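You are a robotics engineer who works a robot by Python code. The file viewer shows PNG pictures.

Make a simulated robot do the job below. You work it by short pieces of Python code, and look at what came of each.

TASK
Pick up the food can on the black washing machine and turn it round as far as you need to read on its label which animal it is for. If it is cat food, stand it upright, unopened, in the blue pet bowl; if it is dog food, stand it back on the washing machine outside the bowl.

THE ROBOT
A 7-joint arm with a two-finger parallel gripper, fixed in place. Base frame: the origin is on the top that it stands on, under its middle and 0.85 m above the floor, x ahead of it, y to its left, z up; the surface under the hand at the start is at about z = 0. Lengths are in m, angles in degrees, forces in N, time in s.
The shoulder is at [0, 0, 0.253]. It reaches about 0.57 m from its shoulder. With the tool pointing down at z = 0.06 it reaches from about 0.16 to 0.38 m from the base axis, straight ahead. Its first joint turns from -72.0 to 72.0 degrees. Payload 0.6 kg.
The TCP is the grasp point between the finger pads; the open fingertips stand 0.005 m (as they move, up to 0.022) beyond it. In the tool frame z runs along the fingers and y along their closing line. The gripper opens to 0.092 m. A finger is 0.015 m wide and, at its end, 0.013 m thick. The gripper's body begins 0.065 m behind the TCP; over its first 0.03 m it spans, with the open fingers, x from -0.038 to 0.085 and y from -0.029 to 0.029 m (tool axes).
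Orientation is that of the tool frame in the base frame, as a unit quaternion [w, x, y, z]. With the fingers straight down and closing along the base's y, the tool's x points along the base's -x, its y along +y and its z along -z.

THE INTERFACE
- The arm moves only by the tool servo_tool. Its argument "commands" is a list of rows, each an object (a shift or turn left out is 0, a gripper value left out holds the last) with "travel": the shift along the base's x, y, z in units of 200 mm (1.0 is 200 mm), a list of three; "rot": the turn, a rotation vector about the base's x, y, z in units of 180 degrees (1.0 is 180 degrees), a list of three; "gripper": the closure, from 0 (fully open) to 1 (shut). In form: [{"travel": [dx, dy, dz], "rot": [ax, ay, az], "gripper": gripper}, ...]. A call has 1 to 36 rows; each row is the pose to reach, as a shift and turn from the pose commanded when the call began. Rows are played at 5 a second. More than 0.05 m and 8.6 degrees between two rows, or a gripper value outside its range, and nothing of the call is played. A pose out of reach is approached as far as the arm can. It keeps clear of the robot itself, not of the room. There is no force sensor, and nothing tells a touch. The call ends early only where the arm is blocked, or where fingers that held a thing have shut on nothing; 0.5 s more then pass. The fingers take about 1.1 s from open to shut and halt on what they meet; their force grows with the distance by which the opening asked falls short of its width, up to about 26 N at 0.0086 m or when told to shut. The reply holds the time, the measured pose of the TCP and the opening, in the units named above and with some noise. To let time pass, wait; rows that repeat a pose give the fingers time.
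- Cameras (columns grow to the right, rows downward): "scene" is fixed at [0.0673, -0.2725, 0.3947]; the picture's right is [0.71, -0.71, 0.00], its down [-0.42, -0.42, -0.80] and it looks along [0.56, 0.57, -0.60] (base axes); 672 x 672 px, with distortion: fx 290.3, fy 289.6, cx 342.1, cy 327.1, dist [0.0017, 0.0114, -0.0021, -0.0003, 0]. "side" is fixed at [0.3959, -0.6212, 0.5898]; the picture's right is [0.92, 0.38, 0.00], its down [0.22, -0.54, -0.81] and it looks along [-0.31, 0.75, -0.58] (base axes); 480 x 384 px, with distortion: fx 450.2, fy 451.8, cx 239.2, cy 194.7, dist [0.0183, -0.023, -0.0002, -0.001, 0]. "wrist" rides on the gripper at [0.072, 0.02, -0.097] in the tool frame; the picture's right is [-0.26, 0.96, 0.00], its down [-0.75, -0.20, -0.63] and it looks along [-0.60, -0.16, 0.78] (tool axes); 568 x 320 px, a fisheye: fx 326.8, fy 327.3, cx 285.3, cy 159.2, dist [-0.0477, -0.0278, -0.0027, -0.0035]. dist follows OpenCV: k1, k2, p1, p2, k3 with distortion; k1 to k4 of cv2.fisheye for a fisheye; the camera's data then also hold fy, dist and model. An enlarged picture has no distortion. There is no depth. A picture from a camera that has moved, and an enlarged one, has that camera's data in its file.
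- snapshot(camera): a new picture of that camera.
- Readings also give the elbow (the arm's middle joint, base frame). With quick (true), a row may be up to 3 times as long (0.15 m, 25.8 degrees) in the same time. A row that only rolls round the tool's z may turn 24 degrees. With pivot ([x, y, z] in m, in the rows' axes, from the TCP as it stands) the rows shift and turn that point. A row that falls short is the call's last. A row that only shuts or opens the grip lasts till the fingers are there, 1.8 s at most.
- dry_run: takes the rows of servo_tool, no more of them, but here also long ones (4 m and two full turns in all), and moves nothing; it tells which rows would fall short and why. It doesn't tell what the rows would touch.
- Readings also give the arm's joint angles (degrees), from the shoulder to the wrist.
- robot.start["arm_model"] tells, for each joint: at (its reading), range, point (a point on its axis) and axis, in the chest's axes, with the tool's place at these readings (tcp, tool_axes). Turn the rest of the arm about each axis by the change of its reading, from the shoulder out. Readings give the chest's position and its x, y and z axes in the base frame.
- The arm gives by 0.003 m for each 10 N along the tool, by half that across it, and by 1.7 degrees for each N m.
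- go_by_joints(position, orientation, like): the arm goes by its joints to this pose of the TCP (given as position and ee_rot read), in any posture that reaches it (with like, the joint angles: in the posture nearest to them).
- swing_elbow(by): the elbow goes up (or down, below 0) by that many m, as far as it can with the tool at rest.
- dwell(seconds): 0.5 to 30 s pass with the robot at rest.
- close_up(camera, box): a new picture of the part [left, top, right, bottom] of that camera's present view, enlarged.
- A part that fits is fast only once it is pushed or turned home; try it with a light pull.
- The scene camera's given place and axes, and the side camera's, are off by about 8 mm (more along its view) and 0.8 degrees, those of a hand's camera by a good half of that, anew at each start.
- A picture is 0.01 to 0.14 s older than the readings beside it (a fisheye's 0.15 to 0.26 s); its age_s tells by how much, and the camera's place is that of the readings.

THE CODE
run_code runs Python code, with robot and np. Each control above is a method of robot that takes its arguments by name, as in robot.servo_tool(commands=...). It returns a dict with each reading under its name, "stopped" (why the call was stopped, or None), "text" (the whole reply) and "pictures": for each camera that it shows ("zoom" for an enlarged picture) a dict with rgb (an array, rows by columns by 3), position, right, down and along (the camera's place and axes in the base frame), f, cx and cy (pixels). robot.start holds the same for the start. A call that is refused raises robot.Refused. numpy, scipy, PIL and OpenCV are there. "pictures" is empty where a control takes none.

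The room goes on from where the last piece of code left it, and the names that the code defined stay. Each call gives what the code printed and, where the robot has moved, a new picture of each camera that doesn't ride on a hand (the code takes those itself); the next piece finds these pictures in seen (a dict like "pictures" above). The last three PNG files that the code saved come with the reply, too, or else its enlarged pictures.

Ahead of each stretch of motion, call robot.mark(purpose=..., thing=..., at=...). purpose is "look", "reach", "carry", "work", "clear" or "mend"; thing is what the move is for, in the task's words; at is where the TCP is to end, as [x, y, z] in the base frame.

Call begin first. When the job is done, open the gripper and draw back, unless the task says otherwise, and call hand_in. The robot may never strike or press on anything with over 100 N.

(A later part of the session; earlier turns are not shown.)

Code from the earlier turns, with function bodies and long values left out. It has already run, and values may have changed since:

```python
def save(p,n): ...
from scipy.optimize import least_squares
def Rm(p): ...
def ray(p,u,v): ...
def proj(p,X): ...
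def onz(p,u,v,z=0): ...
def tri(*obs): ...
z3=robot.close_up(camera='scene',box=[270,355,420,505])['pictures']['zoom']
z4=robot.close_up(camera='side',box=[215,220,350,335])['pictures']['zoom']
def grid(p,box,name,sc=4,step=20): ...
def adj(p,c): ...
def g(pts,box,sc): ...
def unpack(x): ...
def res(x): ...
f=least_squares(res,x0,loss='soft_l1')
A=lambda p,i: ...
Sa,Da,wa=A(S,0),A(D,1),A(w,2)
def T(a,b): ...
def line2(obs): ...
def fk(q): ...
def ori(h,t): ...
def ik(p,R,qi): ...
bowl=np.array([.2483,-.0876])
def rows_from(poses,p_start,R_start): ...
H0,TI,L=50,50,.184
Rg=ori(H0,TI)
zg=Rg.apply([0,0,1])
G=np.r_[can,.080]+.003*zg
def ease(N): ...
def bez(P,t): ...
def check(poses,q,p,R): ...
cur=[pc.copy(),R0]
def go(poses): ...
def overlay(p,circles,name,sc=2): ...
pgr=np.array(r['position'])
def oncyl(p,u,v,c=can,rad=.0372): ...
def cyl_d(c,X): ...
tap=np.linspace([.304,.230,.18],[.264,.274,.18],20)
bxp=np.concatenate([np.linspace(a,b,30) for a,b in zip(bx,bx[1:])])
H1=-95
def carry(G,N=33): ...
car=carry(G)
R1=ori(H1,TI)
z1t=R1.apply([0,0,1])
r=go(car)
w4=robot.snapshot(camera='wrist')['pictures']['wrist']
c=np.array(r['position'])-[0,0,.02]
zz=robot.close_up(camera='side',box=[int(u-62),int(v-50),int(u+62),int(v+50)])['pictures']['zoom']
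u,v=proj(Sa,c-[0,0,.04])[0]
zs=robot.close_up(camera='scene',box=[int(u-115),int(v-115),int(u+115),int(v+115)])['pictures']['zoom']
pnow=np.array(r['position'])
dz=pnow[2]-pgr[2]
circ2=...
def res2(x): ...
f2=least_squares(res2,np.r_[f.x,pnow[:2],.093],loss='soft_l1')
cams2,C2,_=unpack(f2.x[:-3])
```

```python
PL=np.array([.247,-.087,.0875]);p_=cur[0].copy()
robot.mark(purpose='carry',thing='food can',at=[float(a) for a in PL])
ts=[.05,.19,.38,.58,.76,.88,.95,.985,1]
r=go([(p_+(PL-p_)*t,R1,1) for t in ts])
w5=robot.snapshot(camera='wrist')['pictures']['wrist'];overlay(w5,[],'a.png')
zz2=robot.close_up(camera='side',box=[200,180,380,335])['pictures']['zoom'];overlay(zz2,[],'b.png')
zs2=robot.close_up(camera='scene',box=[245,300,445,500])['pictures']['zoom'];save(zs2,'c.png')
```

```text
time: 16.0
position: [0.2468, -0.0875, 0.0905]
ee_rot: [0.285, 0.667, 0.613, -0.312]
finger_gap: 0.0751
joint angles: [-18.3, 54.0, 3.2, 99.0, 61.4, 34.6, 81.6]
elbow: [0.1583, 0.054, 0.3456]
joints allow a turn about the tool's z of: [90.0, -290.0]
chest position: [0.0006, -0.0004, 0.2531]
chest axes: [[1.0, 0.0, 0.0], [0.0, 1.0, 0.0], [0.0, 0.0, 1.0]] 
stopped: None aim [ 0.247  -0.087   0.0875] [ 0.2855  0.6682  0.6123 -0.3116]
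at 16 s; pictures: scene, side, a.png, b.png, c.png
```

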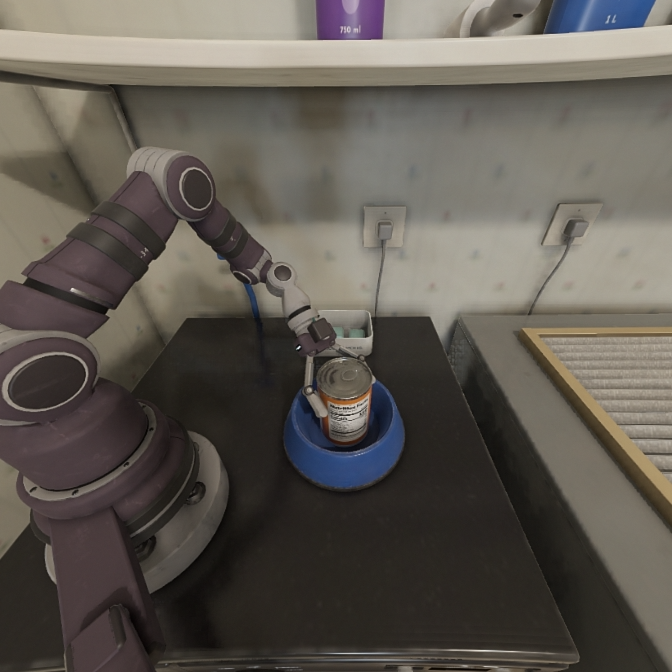

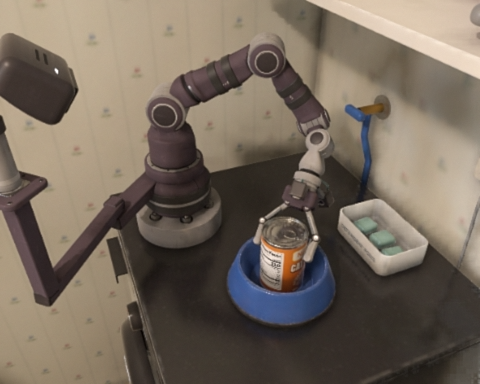

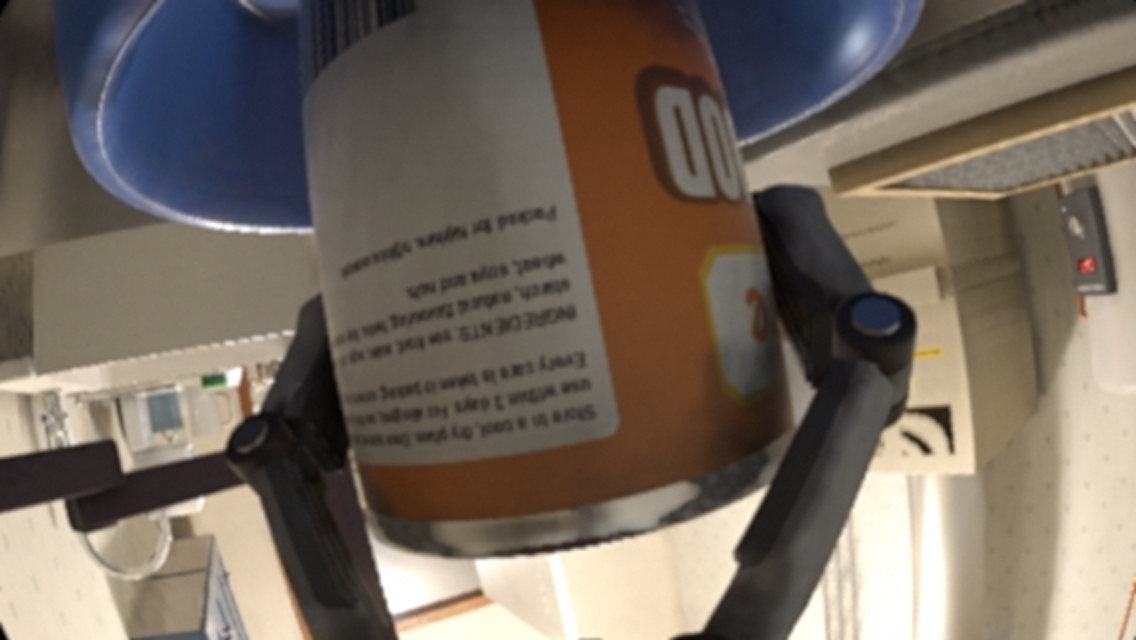

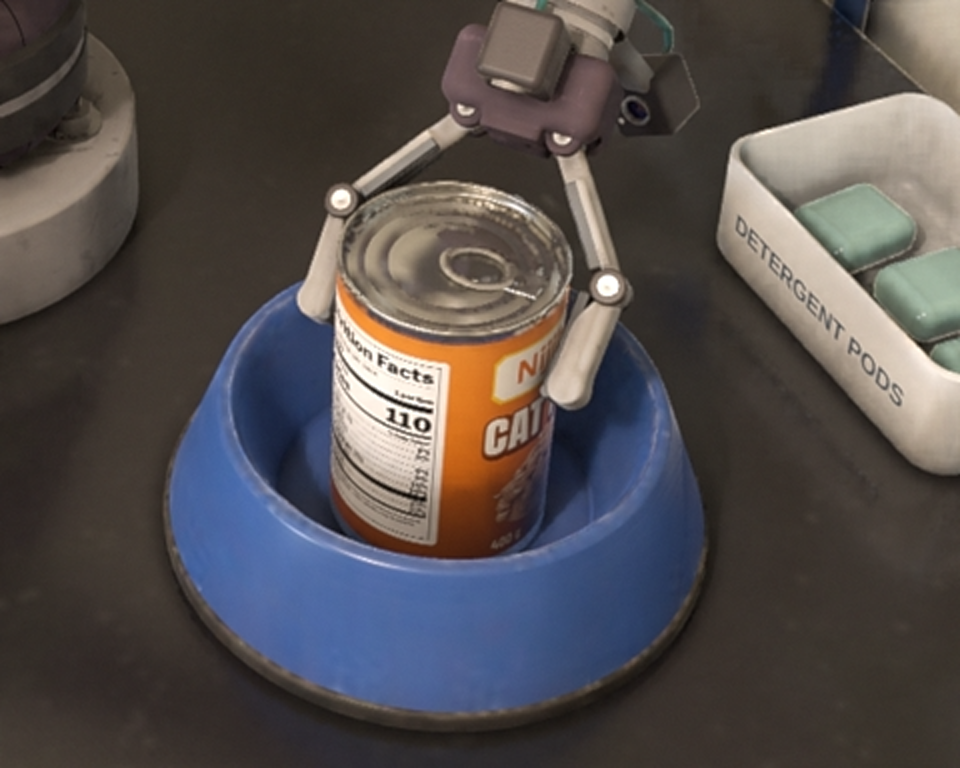

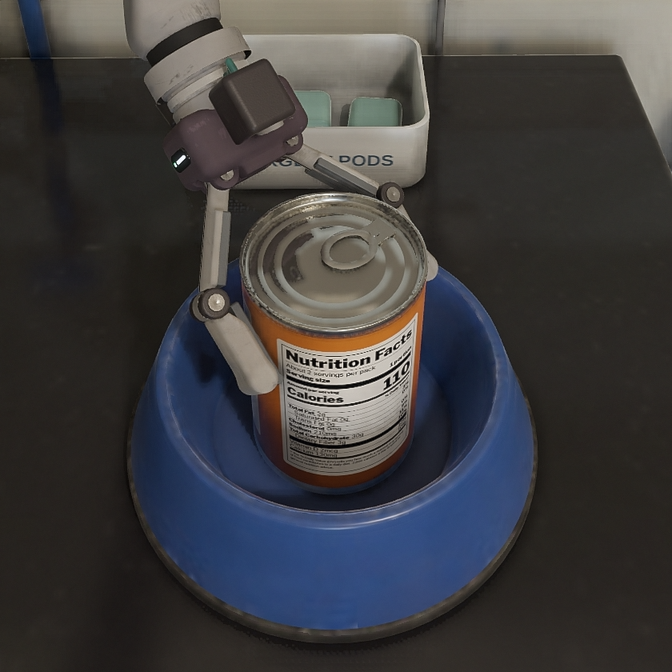

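```python
END=PL-.085*z1t+[0,0,.035]
ret=[(PL,R1,0)]+[(bez([PL,PL-.06*z1t,END],t),R1,0) for t in ease(7)]
d=robot.dry_run(commands=rows_from(ret,cur[0],cur[1]))['text'];print(d)
if 'every row' in d:
    robot.mark(purpose='clear',thing='food can',at=[float(a) for a in END])
    r=go(ret)
    zz3=robot.close_up(camera='side',box=[200,180,380,335])['pictures']['zoom'];overlay(adj(zz3,cams2[1]),[C2['rim'],(.247,-.090,.0375,.1205)],'b.png')
    zs3=robot.close_up(camera='scene',box=[245,300,445,500])['pictures']['zoom'];overlay(adj(zs3,cams2[0]),[C2['rim'],(.247,-.090,.0375,.1205)],'c.png',1)
    overlay(robot.snapshot(camera='wrist')['pictures']['wrist'],[],'a.png')
```

```text
every row is in reach
time: 18.9
position: [0.2521, -0.021, 0.1766]
ee_rot: [0.285, 0.667, 0.613, -0.312]
finger_gap: 0.092
joint angles: [-45.1, 47.7, -20.5, 83.9, 70.6, 62.6, 60.4]
elbow: [0.1149, 0.1019, 0.3675]
joints allow a turn about the tool's z of: [120.0, -320.0]
chest position: [0.0006, -0.0004, 0.2531]
chest axes: [[1.0, 0.0, 0.0], [0.0, 1.0, 0.0], [0.0, 0.0, 1.0]] 
stopped: None aim [ 0.2527 -0.0221  0.1771] [ 0.2855  0.6682  0.6123 -0.3116]
at 19 s; pictures: scene, side, b.png, c.png, a.png
```

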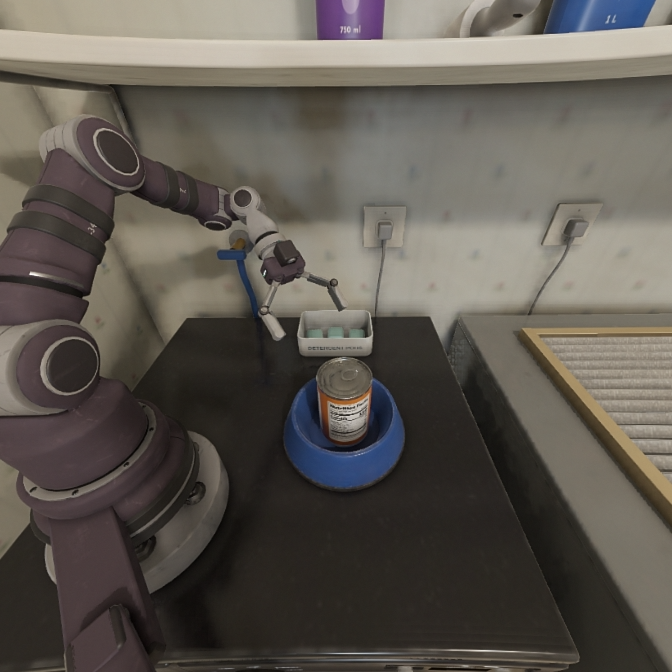

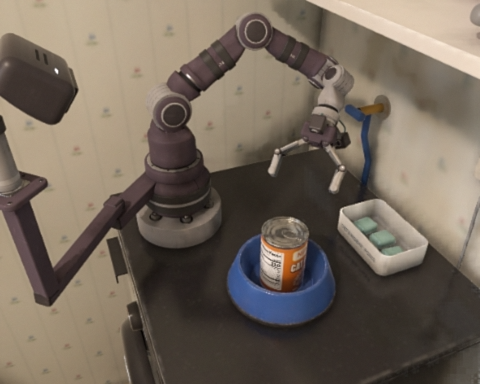

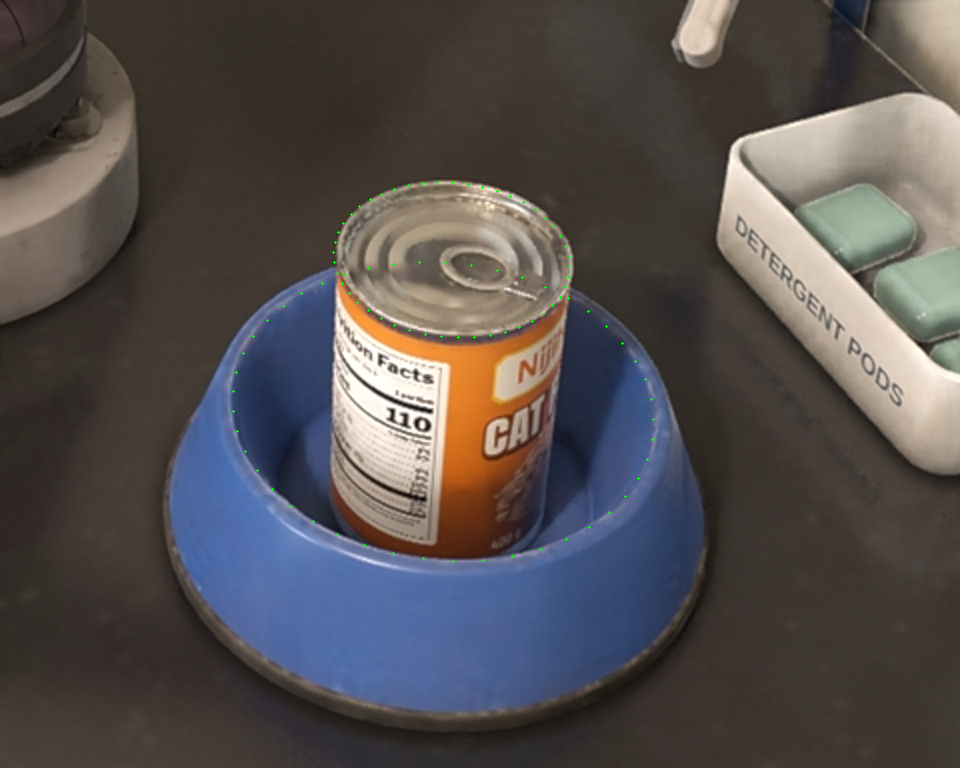

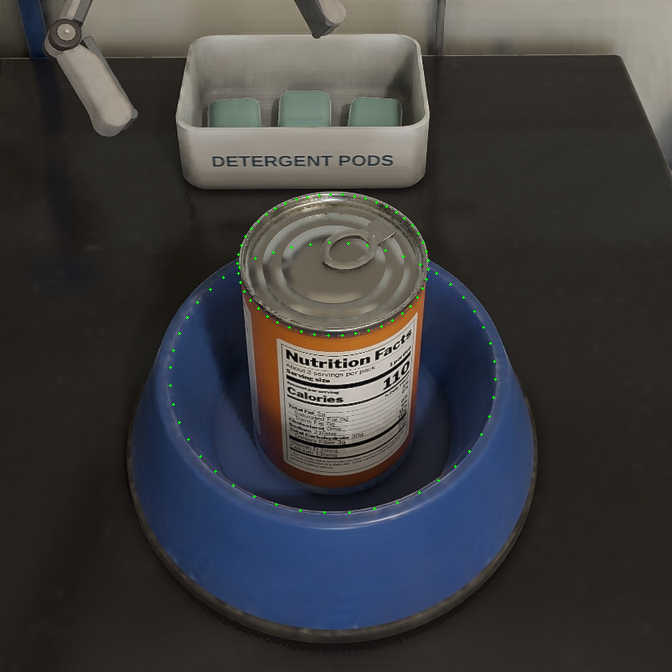

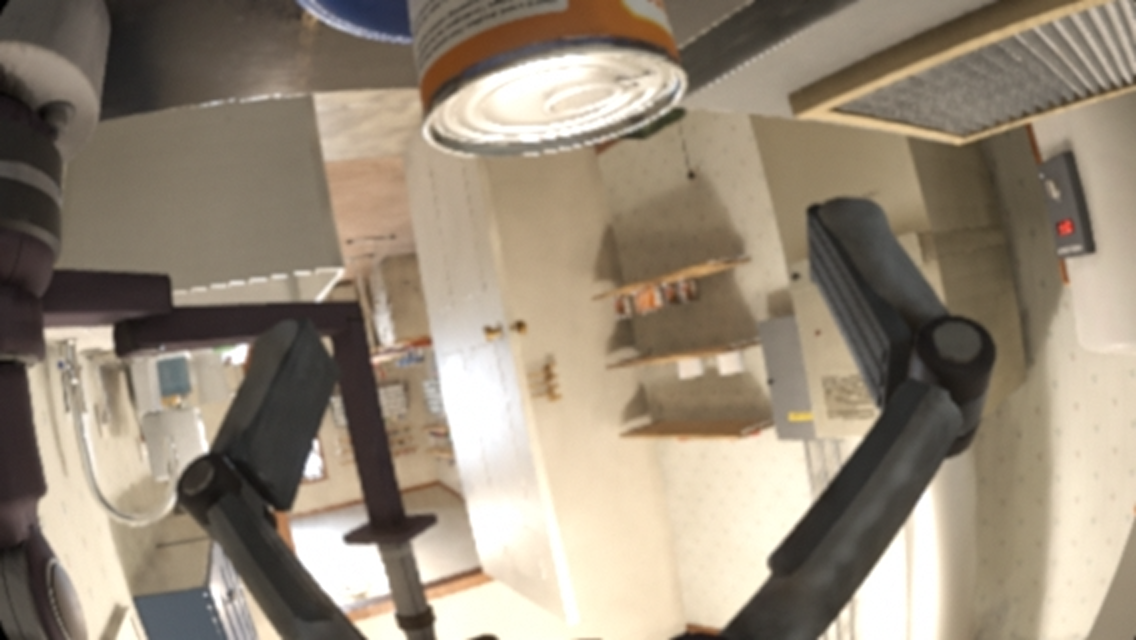

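Request:
hand_in()

```text
Handed in.
```

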